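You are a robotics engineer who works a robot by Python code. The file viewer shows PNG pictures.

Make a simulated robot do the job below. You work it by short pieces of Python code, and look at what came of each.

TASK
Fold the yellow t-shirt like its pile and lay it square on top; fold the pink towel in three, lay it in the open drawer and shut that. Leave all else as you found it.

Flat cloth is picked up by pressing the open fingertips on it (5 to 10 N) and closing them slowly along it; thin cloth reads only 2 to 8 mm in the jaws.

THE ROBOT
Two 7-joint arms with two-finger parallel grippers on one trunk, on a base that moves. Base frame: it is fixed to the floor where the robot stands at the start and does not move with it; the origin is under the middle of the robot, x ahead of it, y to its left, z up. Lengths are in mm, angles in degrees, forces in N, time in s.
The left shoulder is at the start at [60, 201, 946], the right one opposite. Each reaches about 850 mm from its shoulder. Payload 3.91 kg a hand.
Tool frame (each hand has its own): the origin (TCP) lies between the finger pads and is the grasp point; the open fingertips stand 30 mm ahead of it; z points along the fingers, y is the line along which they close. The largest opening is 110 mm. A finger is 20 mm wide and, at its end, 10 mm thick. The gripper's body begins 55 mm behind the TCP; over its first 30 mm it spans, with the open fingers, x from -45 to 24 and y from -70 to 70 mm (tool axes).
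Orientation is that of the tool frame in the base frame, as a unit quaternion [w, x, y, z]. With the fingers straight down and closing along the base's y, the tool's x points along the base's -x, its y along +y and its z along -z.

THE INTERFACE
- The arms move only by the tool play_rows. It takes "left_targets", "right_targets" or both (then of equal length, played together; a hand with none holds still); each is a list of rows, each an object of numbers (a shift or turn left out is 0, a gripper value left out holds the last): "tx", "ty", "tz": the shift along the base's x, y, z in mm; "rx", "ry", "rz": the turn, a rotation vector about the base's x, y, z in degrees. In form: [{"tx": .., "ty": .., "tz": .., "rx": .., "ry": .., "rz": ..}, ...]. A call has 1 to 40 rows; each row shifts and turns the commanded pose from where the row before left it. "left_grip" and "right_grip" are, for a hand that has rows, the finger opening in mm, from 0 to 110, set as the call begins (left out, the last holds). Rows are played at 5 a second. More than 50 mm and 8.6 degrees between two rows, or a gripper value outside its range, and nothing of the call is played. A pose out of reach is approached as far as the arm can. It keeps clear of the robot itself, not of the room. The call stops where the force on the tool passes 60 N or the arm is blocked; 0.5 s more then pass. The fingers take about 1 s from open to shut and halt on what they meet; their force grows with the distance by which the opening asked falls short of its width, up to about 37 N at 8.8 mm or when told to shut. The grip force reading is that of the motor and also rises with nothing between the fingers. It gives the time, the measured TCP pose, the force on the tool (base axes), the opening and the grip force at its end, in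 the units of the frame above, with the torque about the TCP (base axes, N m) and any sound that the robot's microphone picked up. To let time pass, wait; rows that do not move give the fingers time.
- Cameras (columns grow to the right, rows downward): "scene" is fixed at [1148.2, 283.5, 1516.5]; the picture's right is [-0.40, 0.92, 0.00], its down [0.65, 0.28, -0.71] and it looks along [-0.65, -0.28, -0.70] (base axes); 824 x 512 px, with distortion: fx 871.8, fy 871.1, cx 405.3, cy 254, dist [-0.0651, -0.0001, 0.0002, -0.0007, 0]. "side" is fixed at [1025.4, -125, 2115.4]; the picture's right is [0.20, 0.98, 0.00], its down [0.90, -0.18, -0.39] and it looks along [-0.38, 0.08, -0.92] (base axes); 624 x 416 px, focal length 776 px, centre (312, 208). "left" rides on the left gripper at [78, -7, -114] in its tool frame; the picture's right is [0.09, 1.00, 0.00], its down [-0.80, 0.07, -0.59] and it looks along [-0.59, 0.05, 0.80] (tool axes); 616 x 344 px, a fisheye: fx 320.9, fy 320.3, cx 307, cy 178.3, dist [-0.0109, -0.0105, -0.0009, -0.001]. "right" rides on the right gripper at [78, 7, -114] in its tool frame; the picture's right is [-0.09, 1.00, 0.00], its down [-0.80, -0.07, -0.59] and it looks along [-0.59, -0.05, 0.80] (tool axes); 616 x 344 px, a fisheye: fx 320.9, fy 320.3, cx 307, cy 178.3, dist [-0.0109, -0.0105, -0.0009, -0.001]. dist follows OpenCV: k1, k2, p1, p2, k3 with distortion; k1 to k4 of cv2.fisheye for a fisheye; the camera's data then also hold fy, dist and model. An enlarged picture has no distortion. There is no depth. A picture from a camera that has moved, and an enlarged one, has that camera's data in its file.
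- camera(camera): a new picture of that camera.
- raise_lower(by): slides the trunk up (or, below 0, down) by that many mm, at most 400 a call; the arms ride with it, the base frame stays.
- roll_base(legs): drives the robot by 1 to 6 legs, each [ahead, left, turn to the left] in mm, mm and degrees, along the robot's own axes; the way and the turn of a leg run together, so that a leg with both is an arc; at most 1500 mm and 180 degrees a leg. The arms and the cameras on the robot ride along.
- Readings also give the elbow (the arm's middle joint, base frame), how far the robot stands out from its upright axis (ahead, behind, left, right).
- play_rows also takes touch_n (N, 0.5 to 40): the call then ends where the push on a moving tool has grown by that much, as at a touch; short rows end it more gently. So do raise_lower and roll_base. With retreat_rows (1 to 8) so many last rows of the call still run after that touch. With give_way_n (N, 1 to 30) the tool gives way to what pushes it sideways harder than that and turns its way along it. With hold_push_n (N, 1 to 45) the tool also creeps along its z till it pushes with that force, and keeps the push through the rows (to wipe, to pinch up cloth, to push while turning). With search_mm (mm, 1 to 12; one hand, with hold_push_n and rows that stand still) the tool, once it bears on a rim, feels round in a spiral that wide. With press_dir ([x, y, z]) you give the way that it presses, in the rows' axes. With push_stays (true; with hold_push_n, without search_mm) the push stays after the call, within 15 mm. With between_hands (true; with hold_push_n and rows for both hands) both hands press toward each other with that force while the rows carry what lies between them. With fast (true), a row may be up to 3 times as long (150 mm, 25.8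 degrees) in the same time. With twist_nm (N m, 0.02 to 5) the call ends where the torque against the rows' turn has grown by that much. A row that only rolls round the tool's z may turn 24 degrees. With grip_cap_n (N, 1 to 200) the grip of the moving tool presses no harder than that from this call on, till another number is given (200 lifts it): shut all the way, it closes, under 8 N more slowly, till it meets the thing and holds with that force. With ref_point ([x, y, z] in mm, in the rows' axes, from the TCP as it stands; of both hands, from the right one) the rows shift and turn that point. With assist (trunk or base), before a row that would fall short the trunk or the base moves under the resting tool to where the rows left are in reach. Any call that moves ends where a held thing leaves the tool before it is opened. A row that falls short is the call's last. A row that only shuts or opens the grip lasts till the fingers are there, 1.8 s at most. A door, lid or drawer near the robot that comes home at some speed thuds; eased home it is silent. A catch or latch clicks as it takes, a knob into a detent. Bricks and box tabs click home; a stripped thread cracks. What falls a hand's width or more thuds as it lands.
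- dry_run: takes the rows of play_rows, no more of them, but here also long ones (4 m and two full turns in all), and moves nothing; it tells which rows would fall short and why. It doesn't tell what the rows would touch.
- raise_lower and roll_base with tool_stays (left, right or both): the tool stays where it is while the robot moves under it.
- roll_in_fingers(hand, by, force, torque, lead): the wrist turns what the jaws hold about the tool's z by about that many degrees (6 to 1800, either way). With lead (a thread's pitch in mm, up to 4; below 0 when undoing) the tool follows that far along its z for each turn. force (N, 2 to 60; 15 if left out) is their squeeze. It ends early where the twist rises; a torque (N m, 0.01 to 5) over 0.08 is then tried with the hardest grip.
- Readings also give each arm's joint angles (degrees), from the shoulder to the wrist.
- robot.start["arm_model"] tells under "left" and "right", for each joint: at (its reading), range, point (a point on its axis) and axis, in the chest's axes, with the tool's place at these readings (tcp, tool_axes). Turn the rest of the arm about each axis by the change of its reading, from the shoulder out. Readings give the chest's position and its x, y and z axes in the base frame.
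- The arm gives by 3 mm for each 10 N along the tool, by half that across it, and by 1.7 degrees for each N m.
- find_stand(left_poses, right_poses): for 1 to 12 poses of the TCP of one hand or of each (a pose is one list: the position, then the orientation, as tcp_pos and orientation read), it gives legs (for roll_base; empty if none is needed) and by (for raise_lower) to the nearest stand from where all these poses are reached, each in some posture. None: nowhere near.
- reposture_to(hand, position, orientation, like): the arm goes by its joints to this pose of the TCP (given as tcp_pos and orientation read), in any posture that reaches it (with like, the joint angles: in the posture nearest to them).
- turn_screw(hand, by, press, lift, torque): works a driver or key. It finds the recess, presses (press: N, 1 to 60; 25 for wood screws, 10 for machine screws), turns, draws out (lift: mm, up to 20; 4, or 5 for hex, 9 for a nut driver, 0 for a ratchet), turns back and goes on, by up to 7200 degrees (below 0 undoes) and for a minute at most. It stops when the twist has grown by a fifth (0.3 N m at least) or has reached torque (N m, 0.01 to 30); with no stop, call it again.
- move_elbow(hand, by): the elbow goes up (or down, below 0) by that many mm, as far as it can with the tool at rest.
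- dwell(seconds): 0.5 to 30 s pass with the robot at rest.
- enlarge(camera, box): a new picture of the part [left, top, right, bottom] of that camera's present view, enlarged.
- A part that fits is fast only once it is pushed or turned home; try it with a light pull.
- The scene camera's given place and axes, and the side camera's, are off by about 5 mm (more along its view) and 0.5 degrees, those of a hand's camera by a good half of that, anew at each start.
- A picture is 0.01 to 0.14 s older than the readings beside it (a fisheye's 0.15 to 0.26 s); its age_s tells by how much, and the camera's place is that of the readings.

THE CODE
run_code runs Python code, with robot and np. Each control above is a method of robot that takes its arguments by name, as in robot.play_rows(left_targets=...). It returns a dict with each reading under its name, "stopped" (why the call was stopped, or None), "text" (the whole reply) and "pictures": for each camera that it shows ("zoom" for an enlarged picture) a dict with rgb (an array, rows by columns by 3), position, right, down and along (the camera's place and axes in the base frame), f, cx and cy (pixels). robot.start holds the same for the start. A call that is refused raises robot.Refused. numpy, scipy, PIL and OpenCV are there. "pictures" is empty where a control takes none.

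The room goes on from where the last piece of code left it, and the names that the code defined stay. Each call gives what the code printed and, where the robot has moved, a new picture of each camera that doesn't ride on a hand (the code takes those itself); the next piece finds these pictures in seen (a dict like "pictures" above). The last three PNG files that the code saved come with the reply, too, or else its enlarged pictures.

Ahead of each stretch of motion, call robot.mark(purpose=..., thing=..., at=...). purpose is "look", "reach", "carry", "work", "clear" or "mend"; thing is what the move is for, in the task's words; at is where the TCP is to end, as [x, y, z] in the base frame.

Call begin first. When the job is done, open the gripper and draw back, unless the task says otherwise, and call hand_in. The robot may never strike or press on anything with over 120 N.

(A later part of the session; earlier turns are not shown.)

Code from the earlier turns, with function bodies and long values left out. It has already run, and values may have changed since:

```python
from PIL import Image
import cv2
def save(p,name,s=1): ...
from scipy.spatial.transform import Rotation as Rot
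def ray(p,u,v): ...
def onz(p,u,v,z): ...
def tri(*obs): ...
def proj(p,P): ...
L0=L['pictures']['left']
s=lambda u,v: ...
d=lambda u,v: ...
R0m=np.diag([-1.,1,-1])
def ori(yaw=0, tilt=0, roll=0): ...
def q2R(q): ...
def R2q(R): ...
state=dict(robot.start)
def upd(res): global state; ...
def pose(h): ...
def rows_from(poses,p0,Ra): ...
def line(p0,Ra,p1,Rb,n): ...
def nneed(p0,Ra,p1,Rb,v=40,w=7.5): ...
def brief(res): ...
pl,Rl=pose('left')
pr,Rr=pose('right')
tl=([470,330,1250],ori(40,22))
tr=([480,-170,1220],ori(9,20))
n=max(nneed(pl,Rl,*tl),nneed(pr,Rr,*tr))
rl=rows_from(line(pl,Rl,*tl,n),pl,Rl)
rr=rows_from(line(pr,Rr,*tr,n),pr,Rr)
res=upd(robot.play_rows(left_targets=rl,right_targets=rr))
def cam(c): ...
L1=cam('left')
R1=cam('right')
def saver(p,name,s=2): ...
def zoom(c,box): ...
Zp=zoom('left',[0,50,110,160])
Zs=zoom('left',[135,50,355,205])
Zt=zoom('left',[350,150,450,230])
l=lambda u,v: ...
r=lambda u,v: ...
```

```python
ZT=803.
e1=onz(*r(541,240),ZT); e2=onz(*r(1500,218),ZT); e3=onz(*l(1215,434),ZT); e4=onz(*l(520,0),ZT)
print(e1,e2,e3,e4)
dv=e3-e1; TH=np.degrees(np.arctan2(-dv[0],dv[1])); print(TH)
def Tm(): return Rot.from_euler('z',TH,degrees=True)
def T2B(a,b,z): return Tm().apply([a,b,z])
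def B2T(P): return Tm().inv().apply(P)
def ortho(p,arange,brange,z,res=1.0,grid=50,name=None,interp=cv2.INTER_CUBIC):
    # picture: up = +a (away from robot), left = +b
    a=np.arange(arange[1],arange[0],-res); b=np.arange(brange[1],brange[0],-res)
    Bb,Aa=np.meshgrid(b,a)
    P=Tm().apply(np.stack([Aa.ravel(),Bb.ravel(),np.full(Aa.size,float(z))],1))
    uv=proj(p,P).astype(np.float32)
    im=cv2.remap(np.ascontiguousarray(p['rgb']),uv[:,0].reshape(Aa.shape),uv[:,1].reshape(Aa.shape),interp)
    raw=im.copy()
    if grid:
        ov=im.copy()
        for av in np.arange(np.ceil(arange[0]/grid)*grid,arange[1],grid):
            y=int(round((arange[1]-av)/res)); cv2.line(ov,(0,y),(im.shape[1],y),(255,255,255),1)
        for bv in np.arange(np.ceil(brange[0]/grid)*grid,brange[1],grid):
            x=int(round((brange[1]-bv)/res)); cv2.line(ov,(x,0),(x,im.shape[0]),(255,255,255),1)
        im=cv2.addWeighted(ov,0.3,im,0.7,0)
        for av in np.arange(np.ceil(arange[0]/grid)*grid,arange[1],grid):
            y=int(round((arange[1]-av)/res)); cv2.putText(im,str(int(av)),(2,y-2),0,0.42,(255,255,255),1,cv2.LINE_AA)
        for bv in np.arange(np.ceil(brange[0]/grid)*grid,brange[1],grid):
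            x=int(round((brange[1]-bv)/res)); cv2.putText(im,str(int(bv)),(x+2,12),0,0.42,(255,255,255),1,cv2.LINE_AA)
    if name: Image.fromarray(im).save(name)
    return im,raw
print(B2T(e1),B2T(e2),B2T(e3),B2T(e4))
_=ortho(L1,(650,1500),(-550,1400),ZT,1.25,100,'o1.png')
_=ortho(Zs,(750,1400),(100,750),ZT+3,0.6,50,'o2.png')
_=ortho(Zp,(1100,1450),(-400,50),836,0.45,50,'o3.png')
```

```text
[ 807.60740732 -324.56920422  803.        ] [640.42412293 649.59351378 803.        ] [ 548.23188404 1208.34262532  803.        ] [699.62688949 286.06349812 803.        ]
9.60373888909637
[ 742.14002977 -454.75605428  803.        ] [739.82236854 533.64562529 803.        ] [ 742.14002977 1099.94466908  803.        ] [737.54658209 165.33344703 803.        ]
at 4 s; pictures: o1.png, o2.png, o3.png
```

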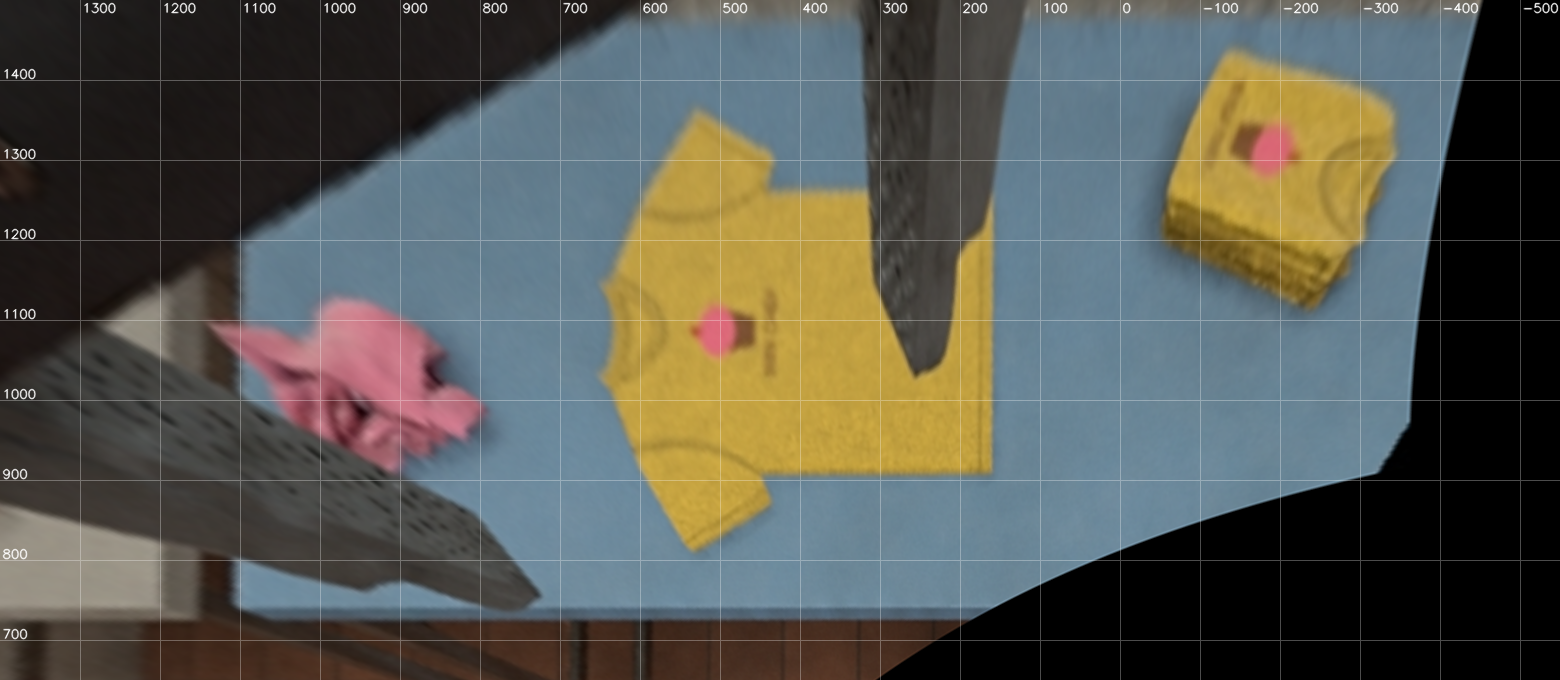

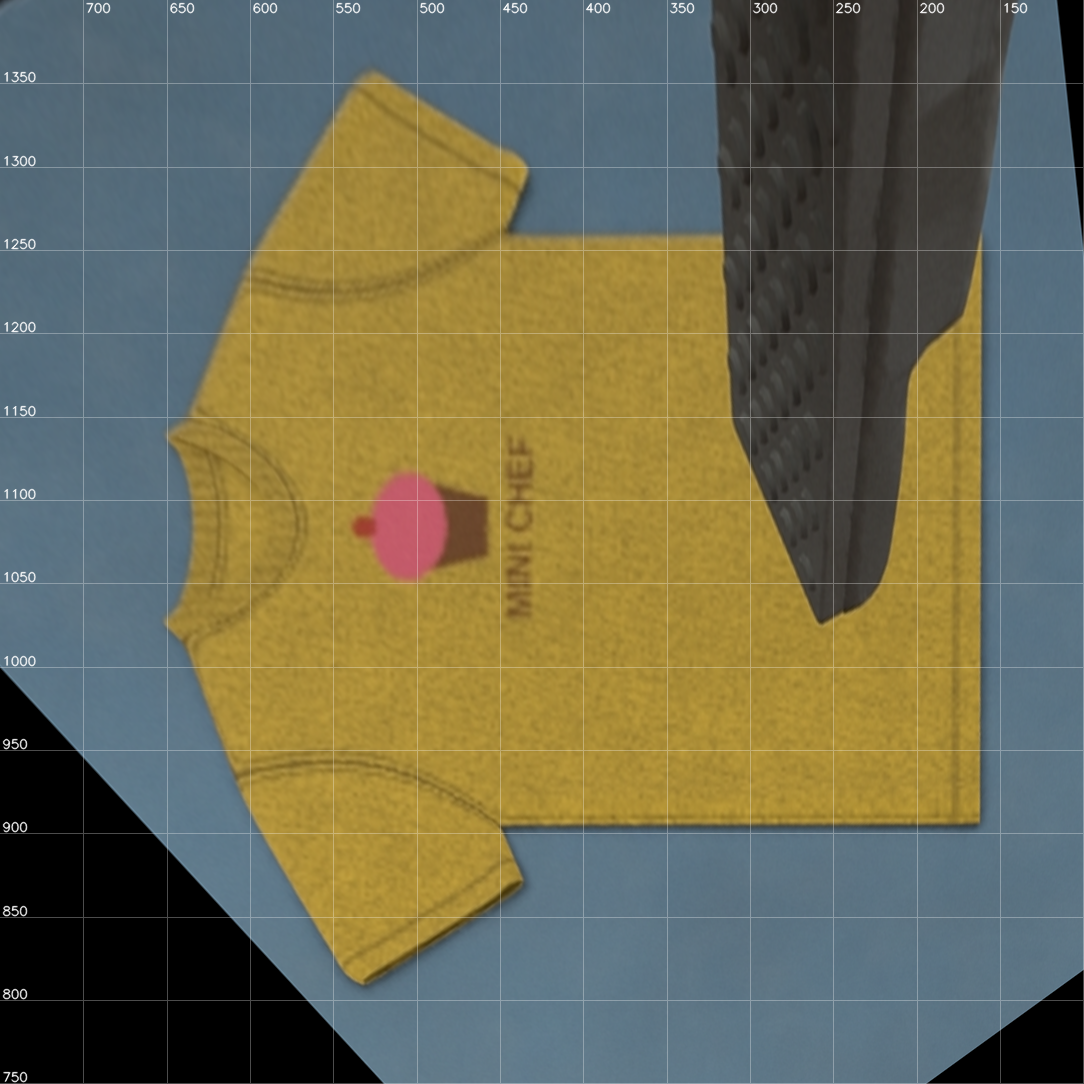

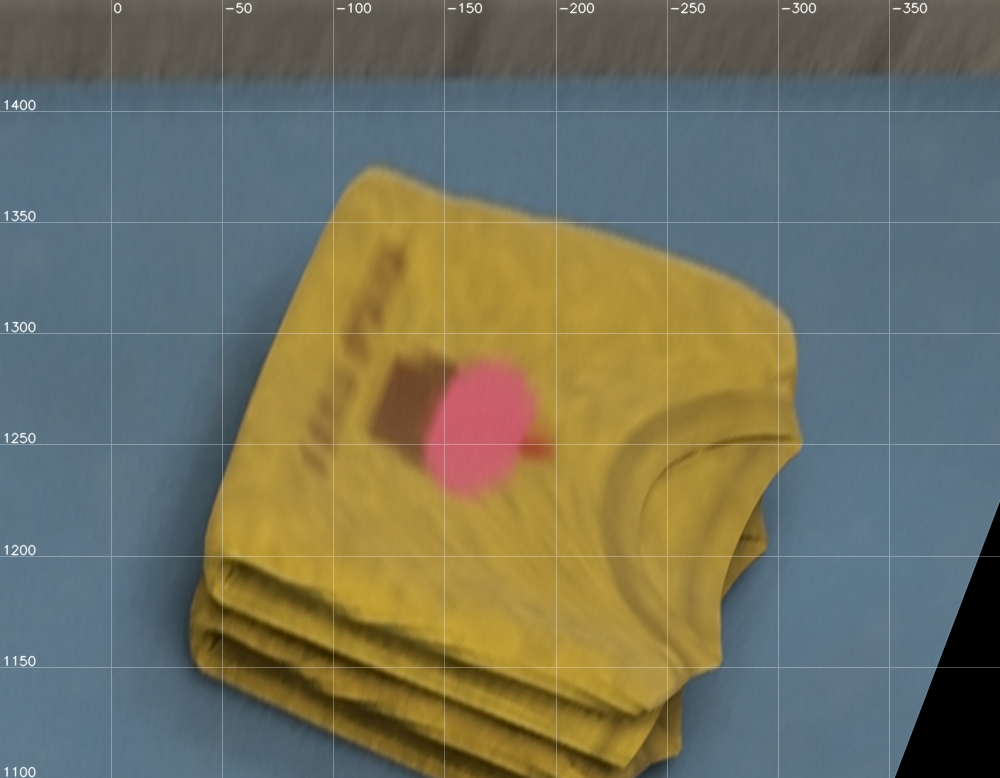

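```python
Z1=zoom('right',[300,150,400,250]); Z2=zoom('left',[10,62,70,122]); Z3=zoom('left',[40,85,100,145])
saver(Z1,'z1.png',2);saver(Z2,'z2.png',1.6);saver(Z3,'z3.png',1.6)
S1=seen['scene'];D1=seen['side']
print('platform front right top',tri((S1,353,82),(D1,175,74)))
print('platform front right bottom',tri((S1,354,120),(D1,180,91)))
print('platform front left top',tri((S1,645,151),(D1,395,33)))
print('platform front left bottom',tri((S1,640,192),(D1,392,52)))
print('led',tri((S1,520,162),(D1,320,78)))
print('col base', onz(S1,472,250,300),onz(S1,552,274,300),onz(S1,472,250,250),onz(S1,552,274,250))
print('base screws',tri((S1,544,398),(D1,339,185)),tri((S1,570,389),(D1,356,177)))
```

```text
platform front right top (array([ 130.71113977, -232.08656949,  770.19182159]), [10.1, 10.1])
platform front right bottom (array([ 127.15988462, -233.73443294,  697.00126187]), [11.8, 11.8])
platform front left top (array([128.55188076, 221.80484701, 777.00583889]), [14.0, 14.0])
platform front left bottom (array([119.11159862, 226.7832387 , 695.4547237 ]), [12.7, 12.7])
led (array([180.78681188,  56.25259959, 741.66129169]), [11.1, 11.1])
col base [-46.03299341 -85.44689606 300.        ] [-44.88089061  80.70232028 300.        ] [ -95.11778557 -100.61117457  250.        ] [-93.9183296   72.36702723 250.        ]
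base screws (array([160.03357215, 132.36474121, 175.03921217]), [9.5, 9.5]) (array([174.69614451, 175.18362246, 242.84699545]), [11.9, 11.9])
at 4 s; pictures: z1.png, z2.png, z3.png
```

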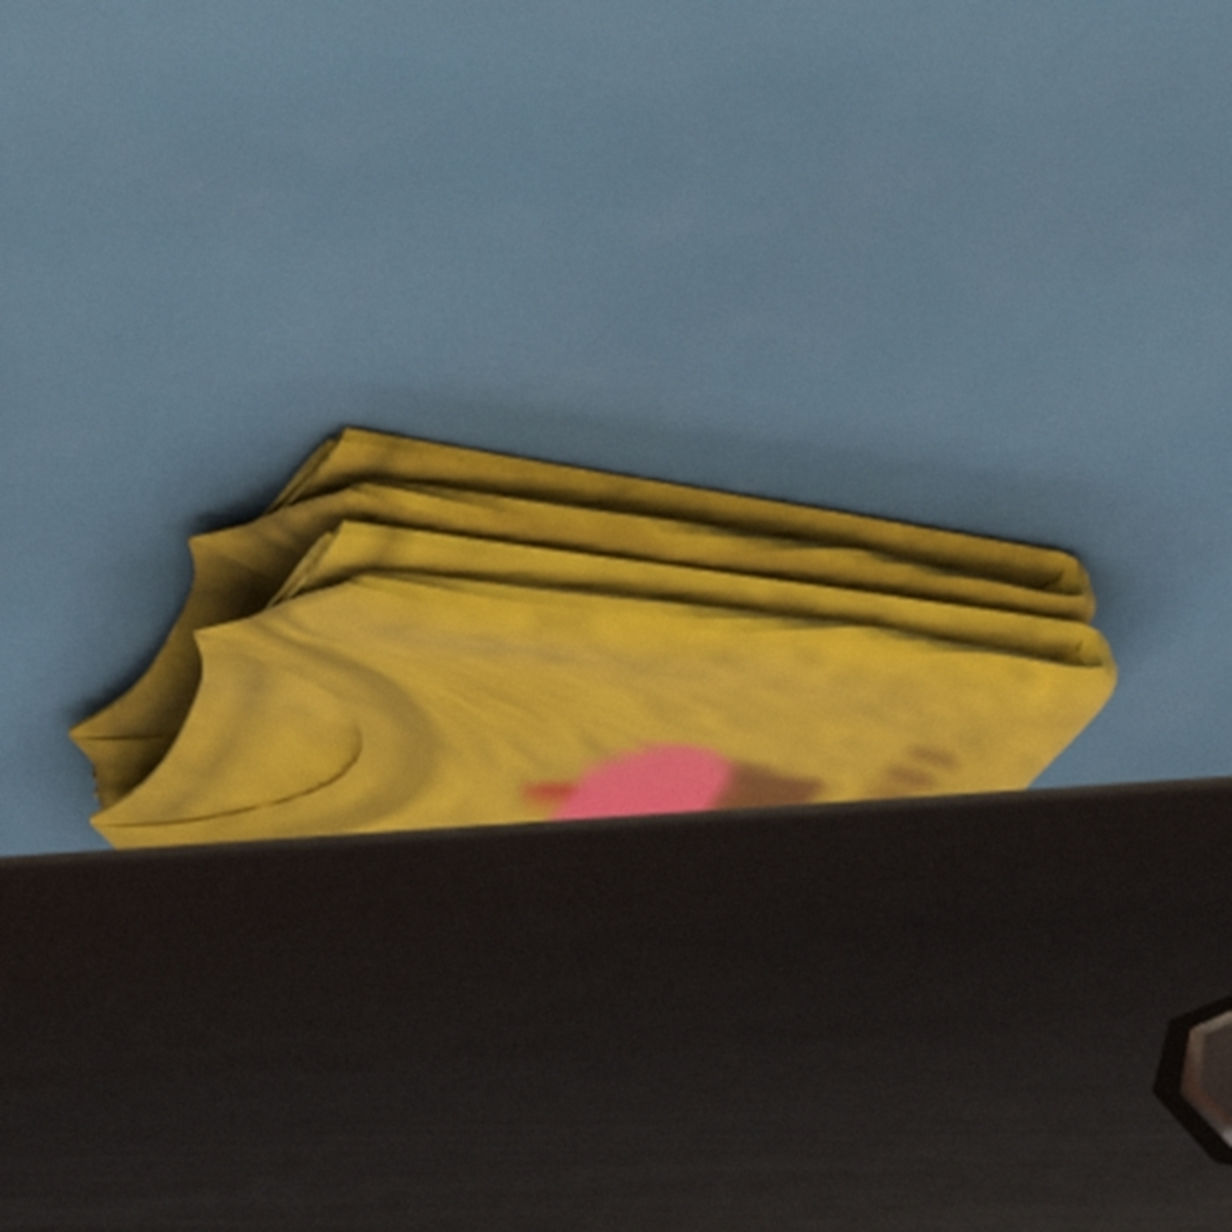

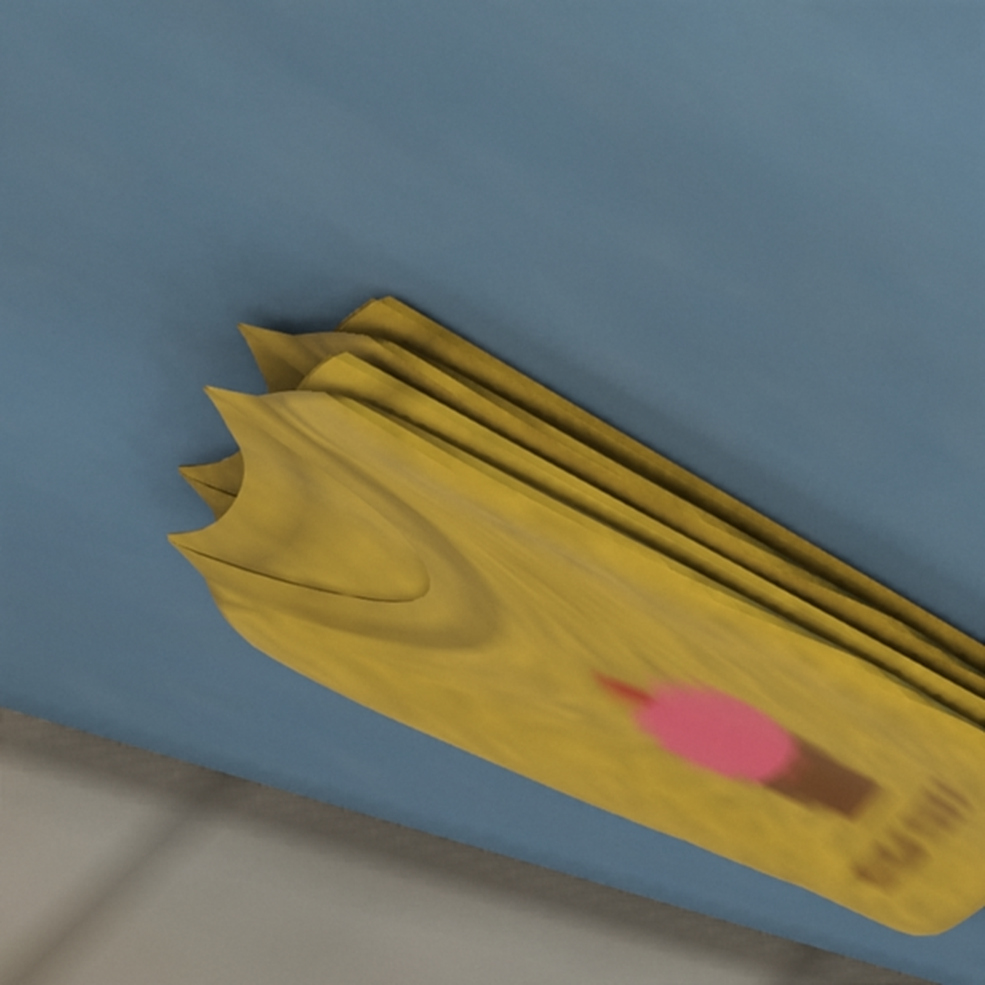

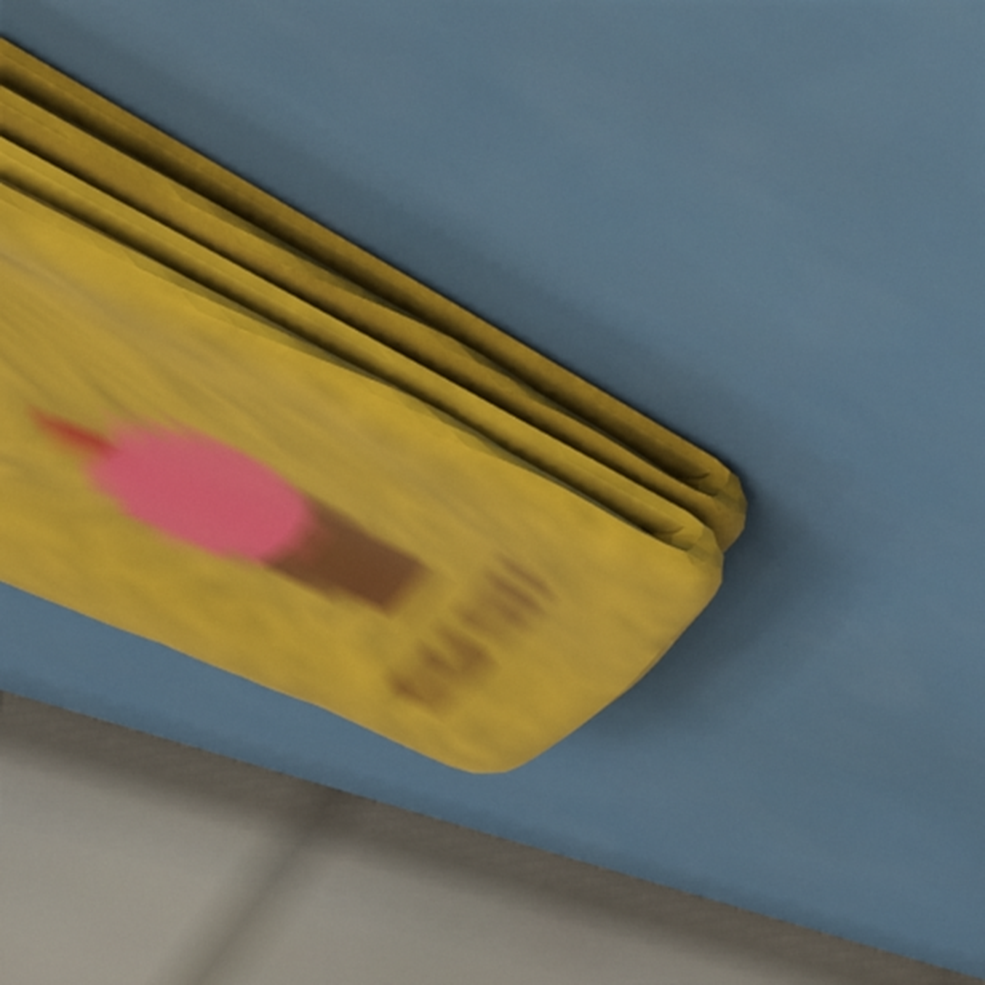

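```python
np.set_printoptions(precision=1,suppress=True)
def Q(p,s): return lambda u,v:(p,(u+.5)/s-.5,(v+.5)/s-.5)
z1,z2,z3,zp=Q(Z1,2),Q(Z2,1.6),Q(Z3,1.6),Q(Zp,1.5)
def T(*o):
    x,e=tri(*o); return B2T(x),e
pts=dict(tipN=T(z1(196,632),z2(206,386)),tipF=T(z1(91,822),z2(168,538)),tipN0=T(z1(189,538),z2(239,323)),tipF0=T(z1(69,734),z2(178,467)),
 shN=T(z1(357,576),z2(325,392)),hem1=T(z1(343,521),z2(347,352)),hem0=T(z1(345,428),z2(385,296)),cherry=T(z1(525,792),z2(594,677)),
 foldin1=T(z1(1100,664),z3(690,548)),foldin0=T(z1(1082,592),z3(718,492)))
for k,v in pts.items(): print(k,v)
for z in (835,840,845):
    print(z,[B2T(onz(*zp(u,v),z)) for u,v in ((300,528),(400,574),(500,617),(600,660),(668,686),(720,660),(755,622))])
```

```text
tipN (array([1160.1, -279.3,  832.2]), [2.0, 2.0])
tipF (array([1258.4, -315.4,  833.5]), [2.0, 2.0])
tipN0 (array([1148.9, -279.3,  811.5]), [1.9, 1.9])
tipF0 (array([1243.8, -319.4,  813.4]), [2.4, 2.4])
shN (array([1124.3, -238.2,  841.3]), [1.0, 1.0])
hem1 (array([1121.5, -240.4,  826.4]), [1.8, 1.8])
hem0 (array([1110.2, -238.3,  807.4]), [1.4, 1.4])
cherry (array([1243.2, -197.8,  840.8]), [2.3, 2.3])
foldin1 (array([1202.3,  -50.7,  836. ]), [2.6, 2.6])
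foldin0 (array([1199.9,  -52. ,  815.8]), [2.8, 2.8])
835 [array([1311.8, -306.2,  835. ]), array([1331.3, -262.1,  835. ]), array([1348.4, -212.4,  835. ]), array([1367.3, -157.2,  835. ]), array([1375.9, -115.6,  835. ]), array([1306.8,  -76.9,  835. ]), array([1234.2,  -51.1,  835. ])]
840 [array([1302.7, -301.2,  840. ]), array([1322. , -257.6,  840. ]), array([1338.9, -208.4,  840. ]), array([1357.7, -153.7,  840. ]), array([1366.1, -112.5,  840. ]), array([1297.8,  -74.2,  840. ]), array([1226. ,  -48.8,  840. ])]
845 [array([1293.6, -296.2,  845. ]), array([1312.7, -253.1,  845. ]), array([1329.5, -204.3,  845. ]), array([1348.1, -150.3,  845. ]), array([1356.4, -109.5,  845. ]), array([1288.8,  -71.6,  845. ]), array([1217.7,  -46.4,  845. ])]
at 4 s; pictures: none, as the robot has not moved
```

```python
def drive_to(a,b,hd,**kw):
    x,y,h=state['robot x, y, heading']; P=T2B(a,b,0); dh=TH+hd-h
    dv=Rot.from_euler('z',-(h+dh/2),degrees=True).apply([P[0]-x,P[1]-y,0])
    t=np.radians(dh)/2; k=1 if abs(t)<1e-6 else t/np.sin(t)
    leg=[float(dv[0]*k),float(dv[1]*k),float(dh)]
    res=upd(robot.roll_base(legs=[leg],**kw))
    x,y,h=state['robot x, y, heading']; print('leg',np.round(leg,1),'now',B2T([x,y,0])[:2],round(h-TH,1),res['stopped'])
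    return res
robot.mark(purpose='reach',thing='yellow t-shirt',at=[float(v) for v in T2B(990,605,835)])
res=upd(robot.raise_lower(by=180));brief(res)
res=drive_to(525,390,0);print(res['text'])
L2=cam('left');R2=cam('right');saver(L2,'l.png',2);saver(R2,'r.png',2)
```

```text
stopped: None t 6.6
left [470.3, 330.3, 1429.7] [0.179, -0.336, 0.922, 0.065] F [0.5, 0.1, 0.4] open 109.9 g 0.0 J [-20.9, 17.2, -10.1, 40.1, -35.0, 107.2, 33.1]
right [480.5, -170.2, 1399.9] [0.172, -0.076, 0.982, 0.012] F [-0.1, 0.1, 0.5] open 109.9 g 0.0 J [-17.3, 17.8, 16.1, 52.0, -29.8, 100.4, 11.8]
leg [490.2 433.3   9.6] now [529.8 389.9] -0.1 None
t: 10.6
left_tcp_pos: [867.3, 875.7, 1430.0]
left_orientation: [0.173, -0.411, 0.891, 0.08]
left_contact_force: [0.4, 0.1, 0.3]
left_moment: [-0.03, 0.07, 0.01]
left_opening: 109.9
left_grasp_force: 0.0
left_joint angles: [-20.9, 17.2, -10.1, 40.0, -35.1, 107.2, 33.0]
left_elbow: [564.0, 772.0, 1441.0]
right_tcp_pos: [960.8, 384.3, 1400.2]
right_orientation: [0.17, -0.158, 0.972, 0.026]
right_contact_force: [0.3, -0.1, 0.1]
right_moment: [0.01, 0.05, 0.02]
right_opening: 109.9
right_grasp_force: 0.1
right_joint angles: [-17.3, 17.8, 16.1, 51.9, -29.9, 100.5, 11.7]
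right_elbow: [662.0, 219.0, 1439.0]
trunk travel left (down, up): [-570.0, 20.0]
robot x, y, heading: [457.3, 472.8, 9.5]
stands out: [530.0, 290.0, 390.0, 360.0]
chest position: [460.6, 472.3, 1125.4]
chest axes: [[0.986, 0.1668, -0.0019], [-0.1668, 0.986, -0.0003], [0.0018, 0.0006, 1.0]]
at 11 s; pictures: scene, side, l.png, r.png
```

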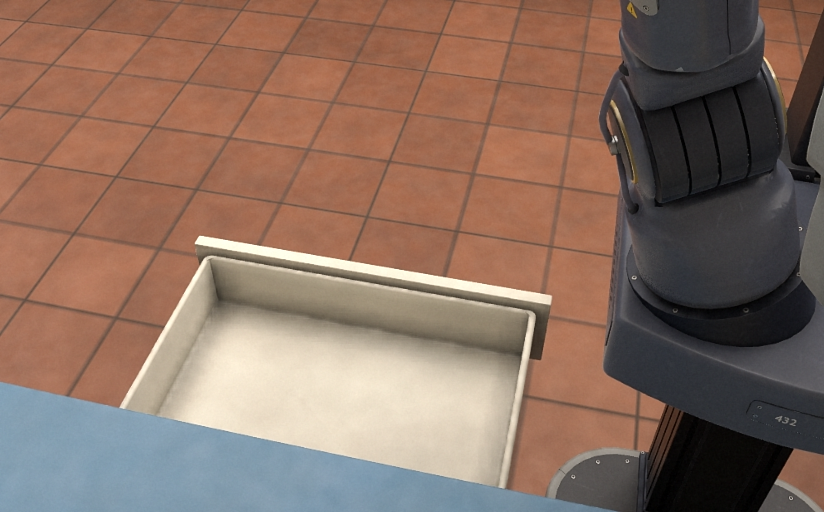

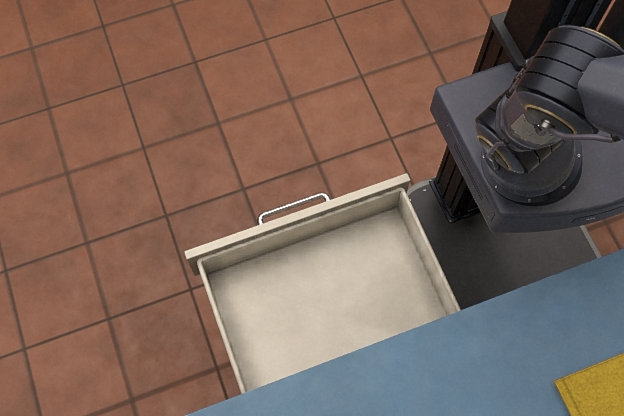

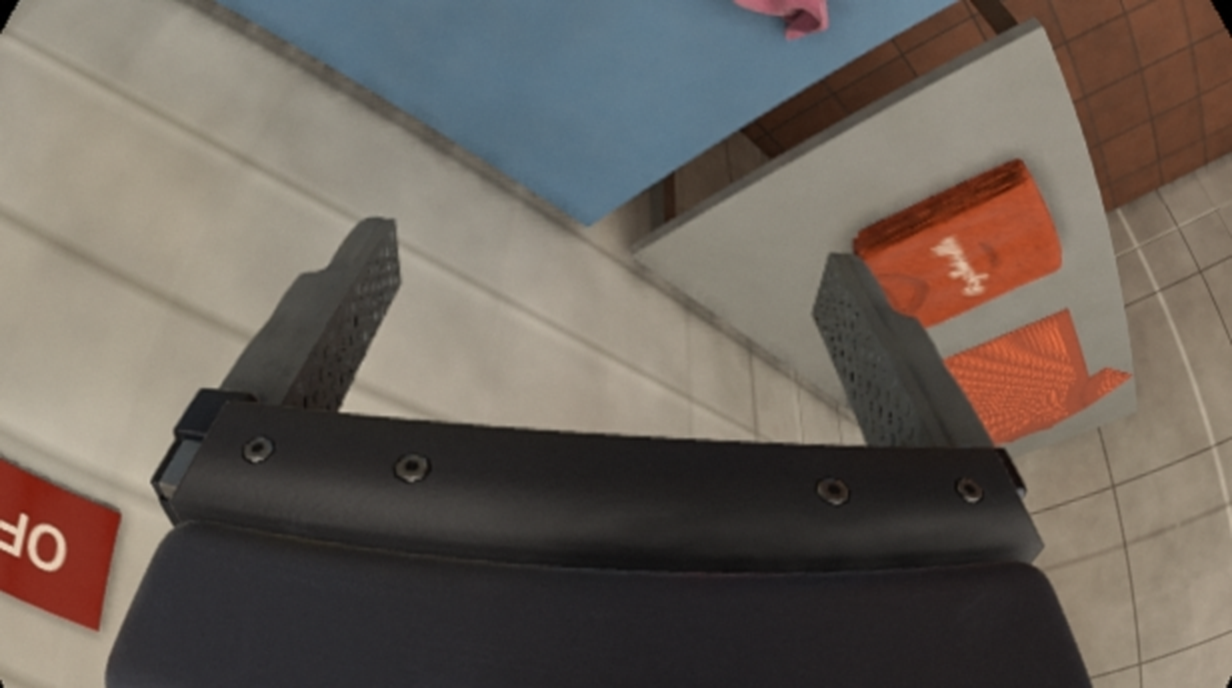

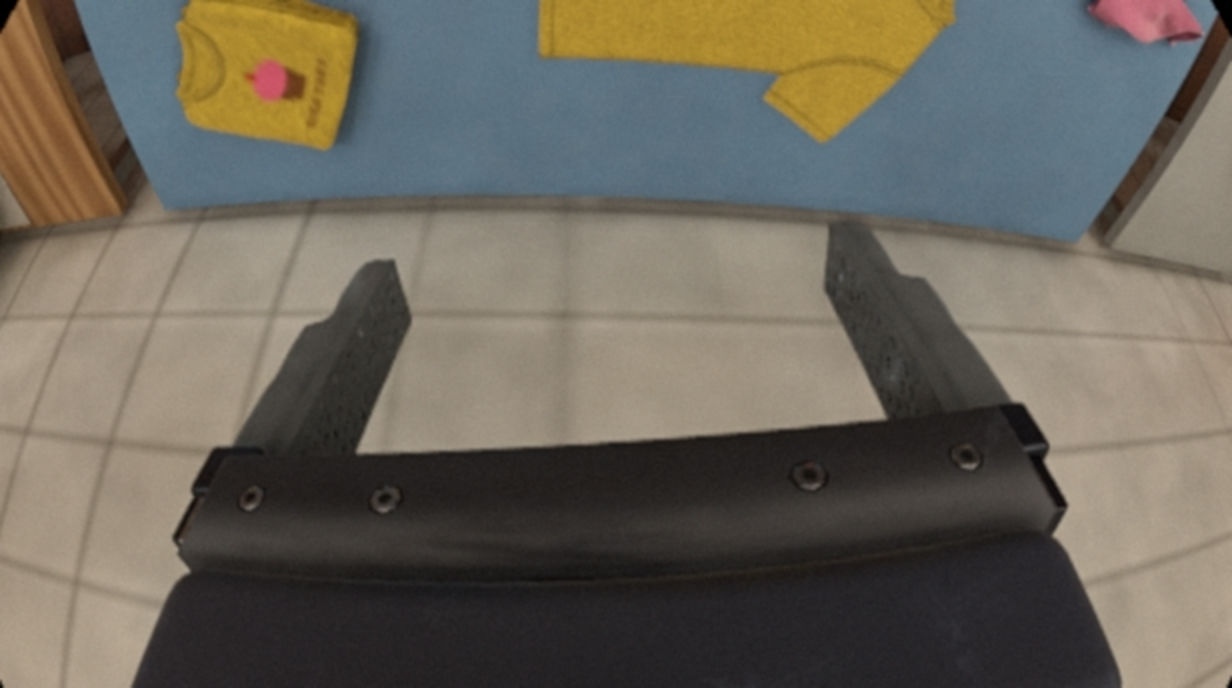

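```python
Zp2=zoom('right',[80,0,190,90])
_=ortho(Zp2,(1080,1420),(-380,20),840,0.45,50,'o3.png')
def oT(spin=0,ta=0,tb=0):
    # spin about vertical, then fingers lean toward +a by ta, toward +b by tb (table axes)
    return Tm()*Rot.from_euler('y',-ta,degrees=True)*Rot.from_euler('x',tb,degrees=True)*Rot.from_euler('z',spin,degrees=True)*Rot.from_matrix(R0m)
def W(a,b,z,spin=0,ta=0,tb=0):
    # pose whose FINGERTIP centre is at table coords a,b and z above the table
    R=oT(spin,ta,tb); return (T2B(a,b,ZT+z)-R.apply([0,0,30]),R)
def tipT(h):
    p,R=pose(h); t=B2T(p+R.apply([0,0,30])); t[2]-=ZT; return t
def seg(wl,wr,v=40,w=7.5,start=None):
    cur={'left':pose('left'),'right':pose('right')} if start is None else dict(start)
    out={'left':[],'right':[]}; st=dict(cur)
    N=len(wl) if wl else len(wr)
    for i in range(N):
        tg={'left':wl[i] if wl else None,'right':wr[i] if wr else None}
        n=max(nneed(*cur[h],*tg[h],v,w) for h in tg if tg[h] is not None)
        for h in tg:
            if tg[h] is None: continue
            out[h]+=line(*cur[h],*tg[h],n); cur[h]=tg[h]
    kw={}
    if wl: kw['left_targets']=rows_from(out['left'],*st['left'])
    if wr: kw['right_targets']=rows_from(out['right'],*st['right'])
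    return kw
def dry(wl,wr):
    print(robot.dry_run(**seg(wl,wr,v=400,w=60))['text'])
def go(wl,wr,v=40,w=7.5,**kw):
    k=seg(wl,wr,v,w); res=upd(robot.play_rows(**k,**kw)); rep(res); return res
def rep(res):
    print('stopped:',res.get('stopped'),'t',res.get('t'))
    for h in ('left','right'):
        print(' ',h,'tip',tipT(h),'F',Tm().inv().apply(state[h+'_contact_force']),'open',state[h+'_opening'],'g',state[h+'_grasp_force'],'J',np.round(state[h+'_joint angles']).astype(int))
pl=[(990,606,150),(990,606,0),(950,606,150),(800,606,380),(900,606,280),(1140,606,10)]
wl=[W(*p,-90) for p in pl]; wr=[W(p[0],176,p[2],90) for p in pl]
dry(wl,wr)
for key in ('grip','left_grip','opening','gripper'):
    try: print(key,robot.dry_run(left_targets=[{'tx':1,key:50}])['text'])
    except Exception as e: print(key,'ERR',e)
```

```text
every row is in reach
grip ERR a row must be an object with the names that the interface gives
left_grip ERR a row must be an object with the names that the interface gives
opening ERR a row must be an object with the names that the interface gives
gripper ERR a row must be an object with the names that the interface gives
at 11 s; pictures: scene, side, o3.png
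```

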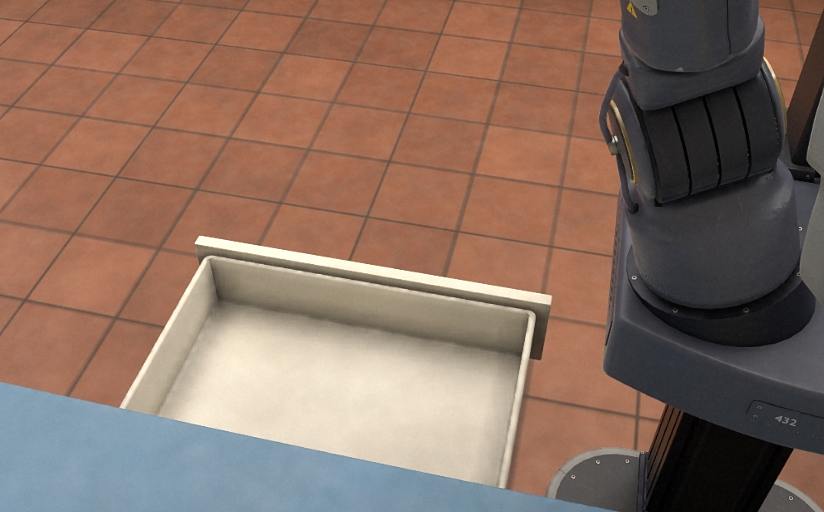

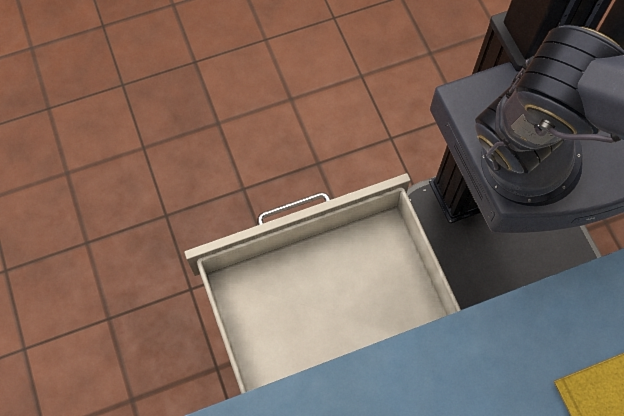

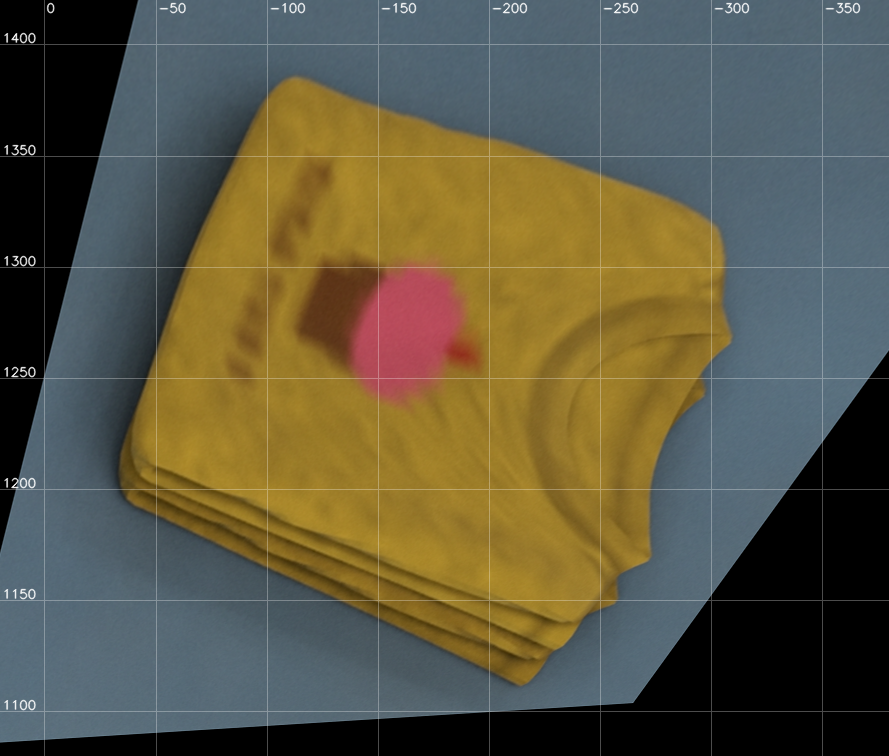

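```python
robot.mark(purpose='reach',thing='yellow t-shirt',at=[float(v) for v in W(990,606,0,-90)[0]])
res=go([W(990,612,130,-90)],[W(990,170,130,90)],left_grip=40,right_grip=40)
L3=cam('left');R3=cam('right');saver(L3,'l.png',2);saver(R3,'r.png',2)
a,_=ortho(L3,(780,1380),(400,720),ZT+3,0.6,50);b,_=ortho(R3,(780,1380),(60,380),ZT+3,0.6,50)
Image.fromarray(np.hstack([a,b])).save('o.png')
```

```text
stopped: None t 15.3
  left tip [989.1 610.2 131. ] F [0.3 0.2 0.5] open 39.6 g 0.0 J [  1  34   0 104 -28  45 -70]
  right tip [989.9 169.7 130.1] F [-0.  -0.1  0.1] open 40.3 g 0.1 J [  9  35  12 104 -37  48 -63]
at 15 s; pictures: scene, side, l.png, r.png, o.png
```

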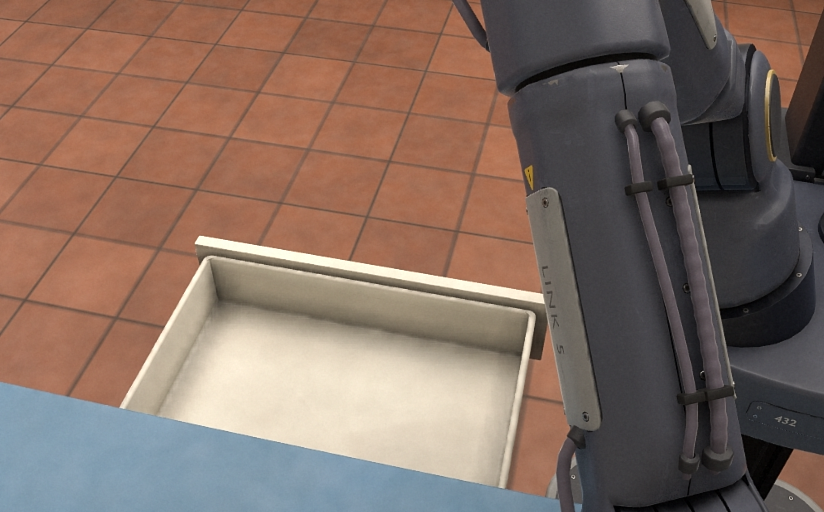

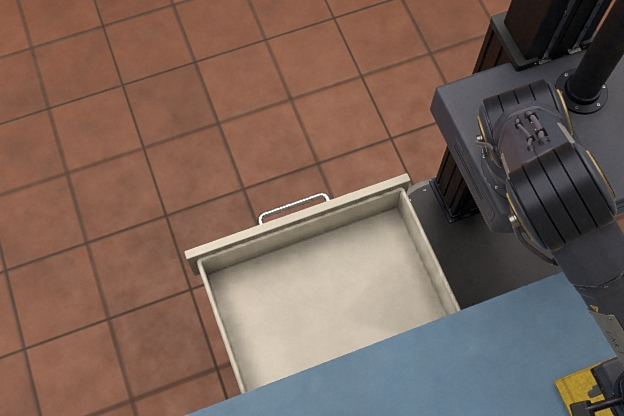

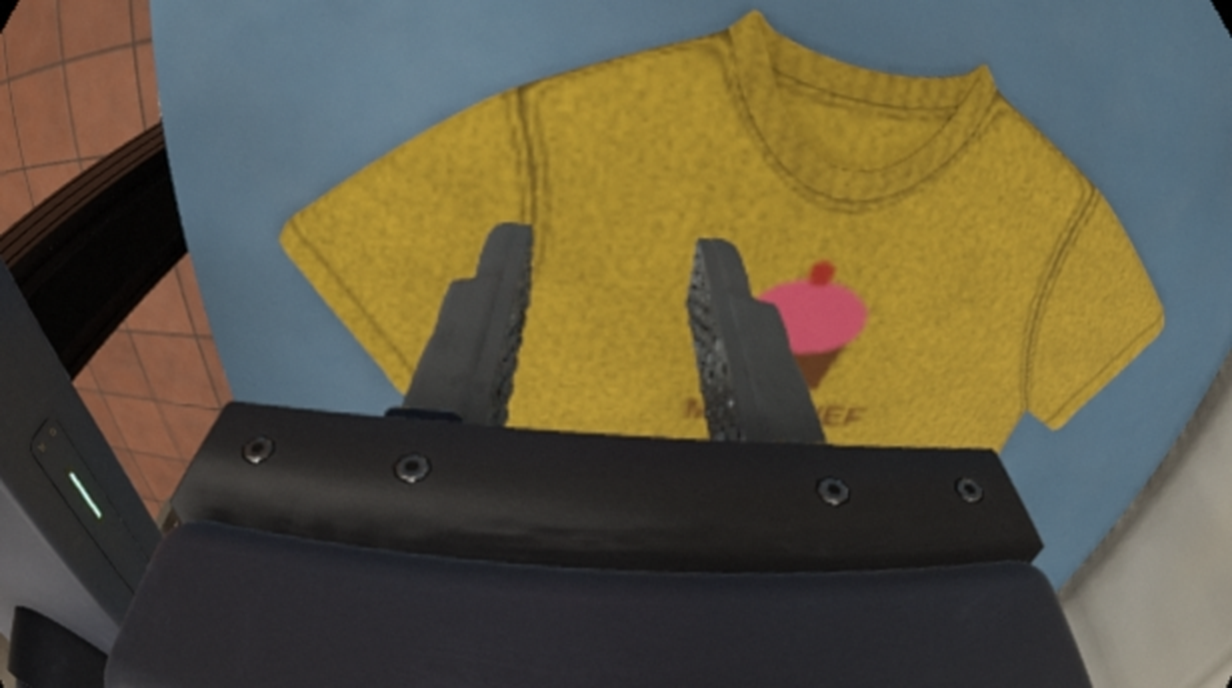

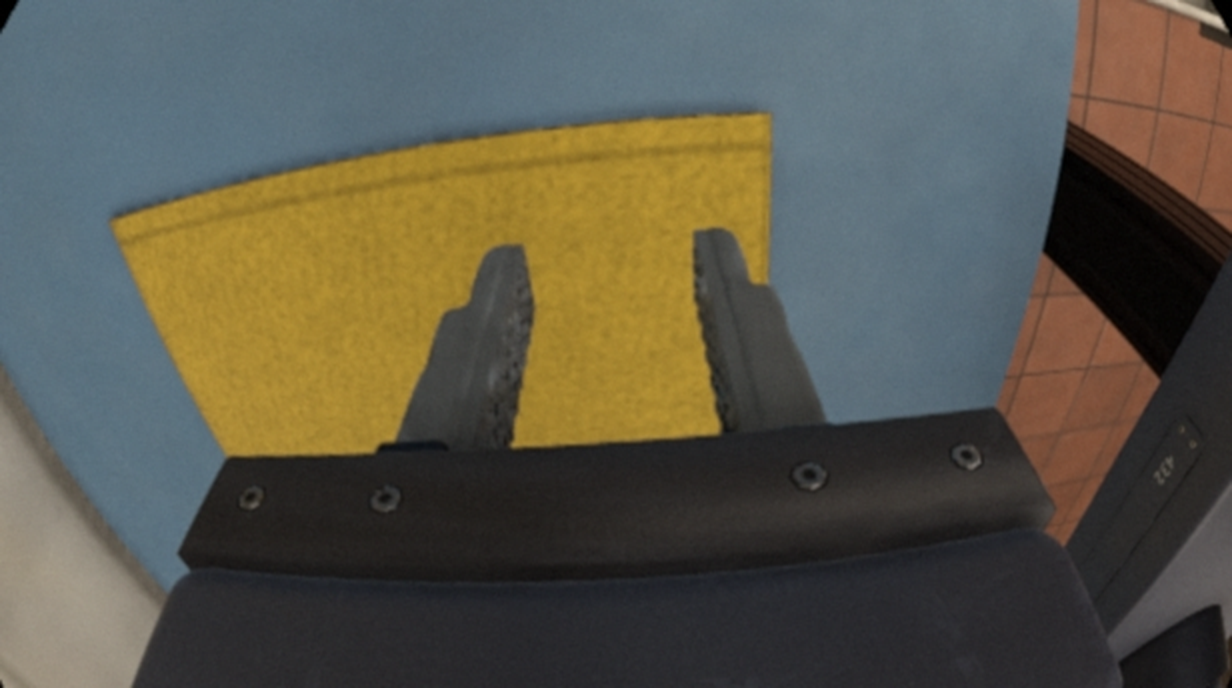

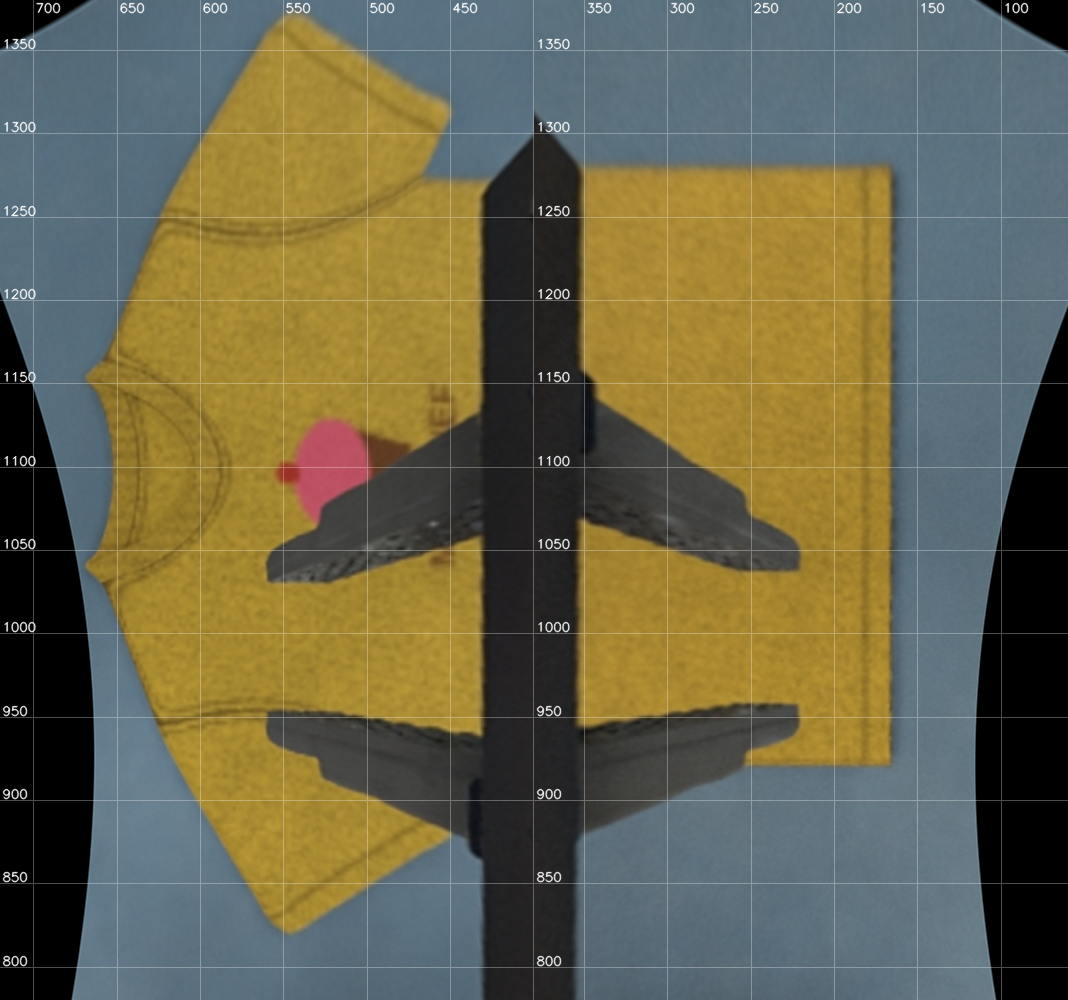

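```python
ZL=zoom('left',[130,0,350,220]);ZL2=zoom('left',[360,0,590,230]);ZR=zoom('right',[190,30,410,250]);ZR2=zoom('right',[30,30,250,250])
ZT0=803.
def mask_y(im):
    im=im.astype(float); return (im[...,0]+im[...,1])/2-im[...,2]
ims=[]
for p in (L1,R1,R2):
    a,_=ortho(p,(780,1400),(120,720),806,0.8,50); ims.append(a)
Image.fromarray(np.hstack(ims[:2])).save('o1.png');Image.fromarray(ims[2]).save('o2.png')
saver(ZR,'z.png',2)
```

```text
at 15 s; pictures: o1.png, o2.png, z.png
```

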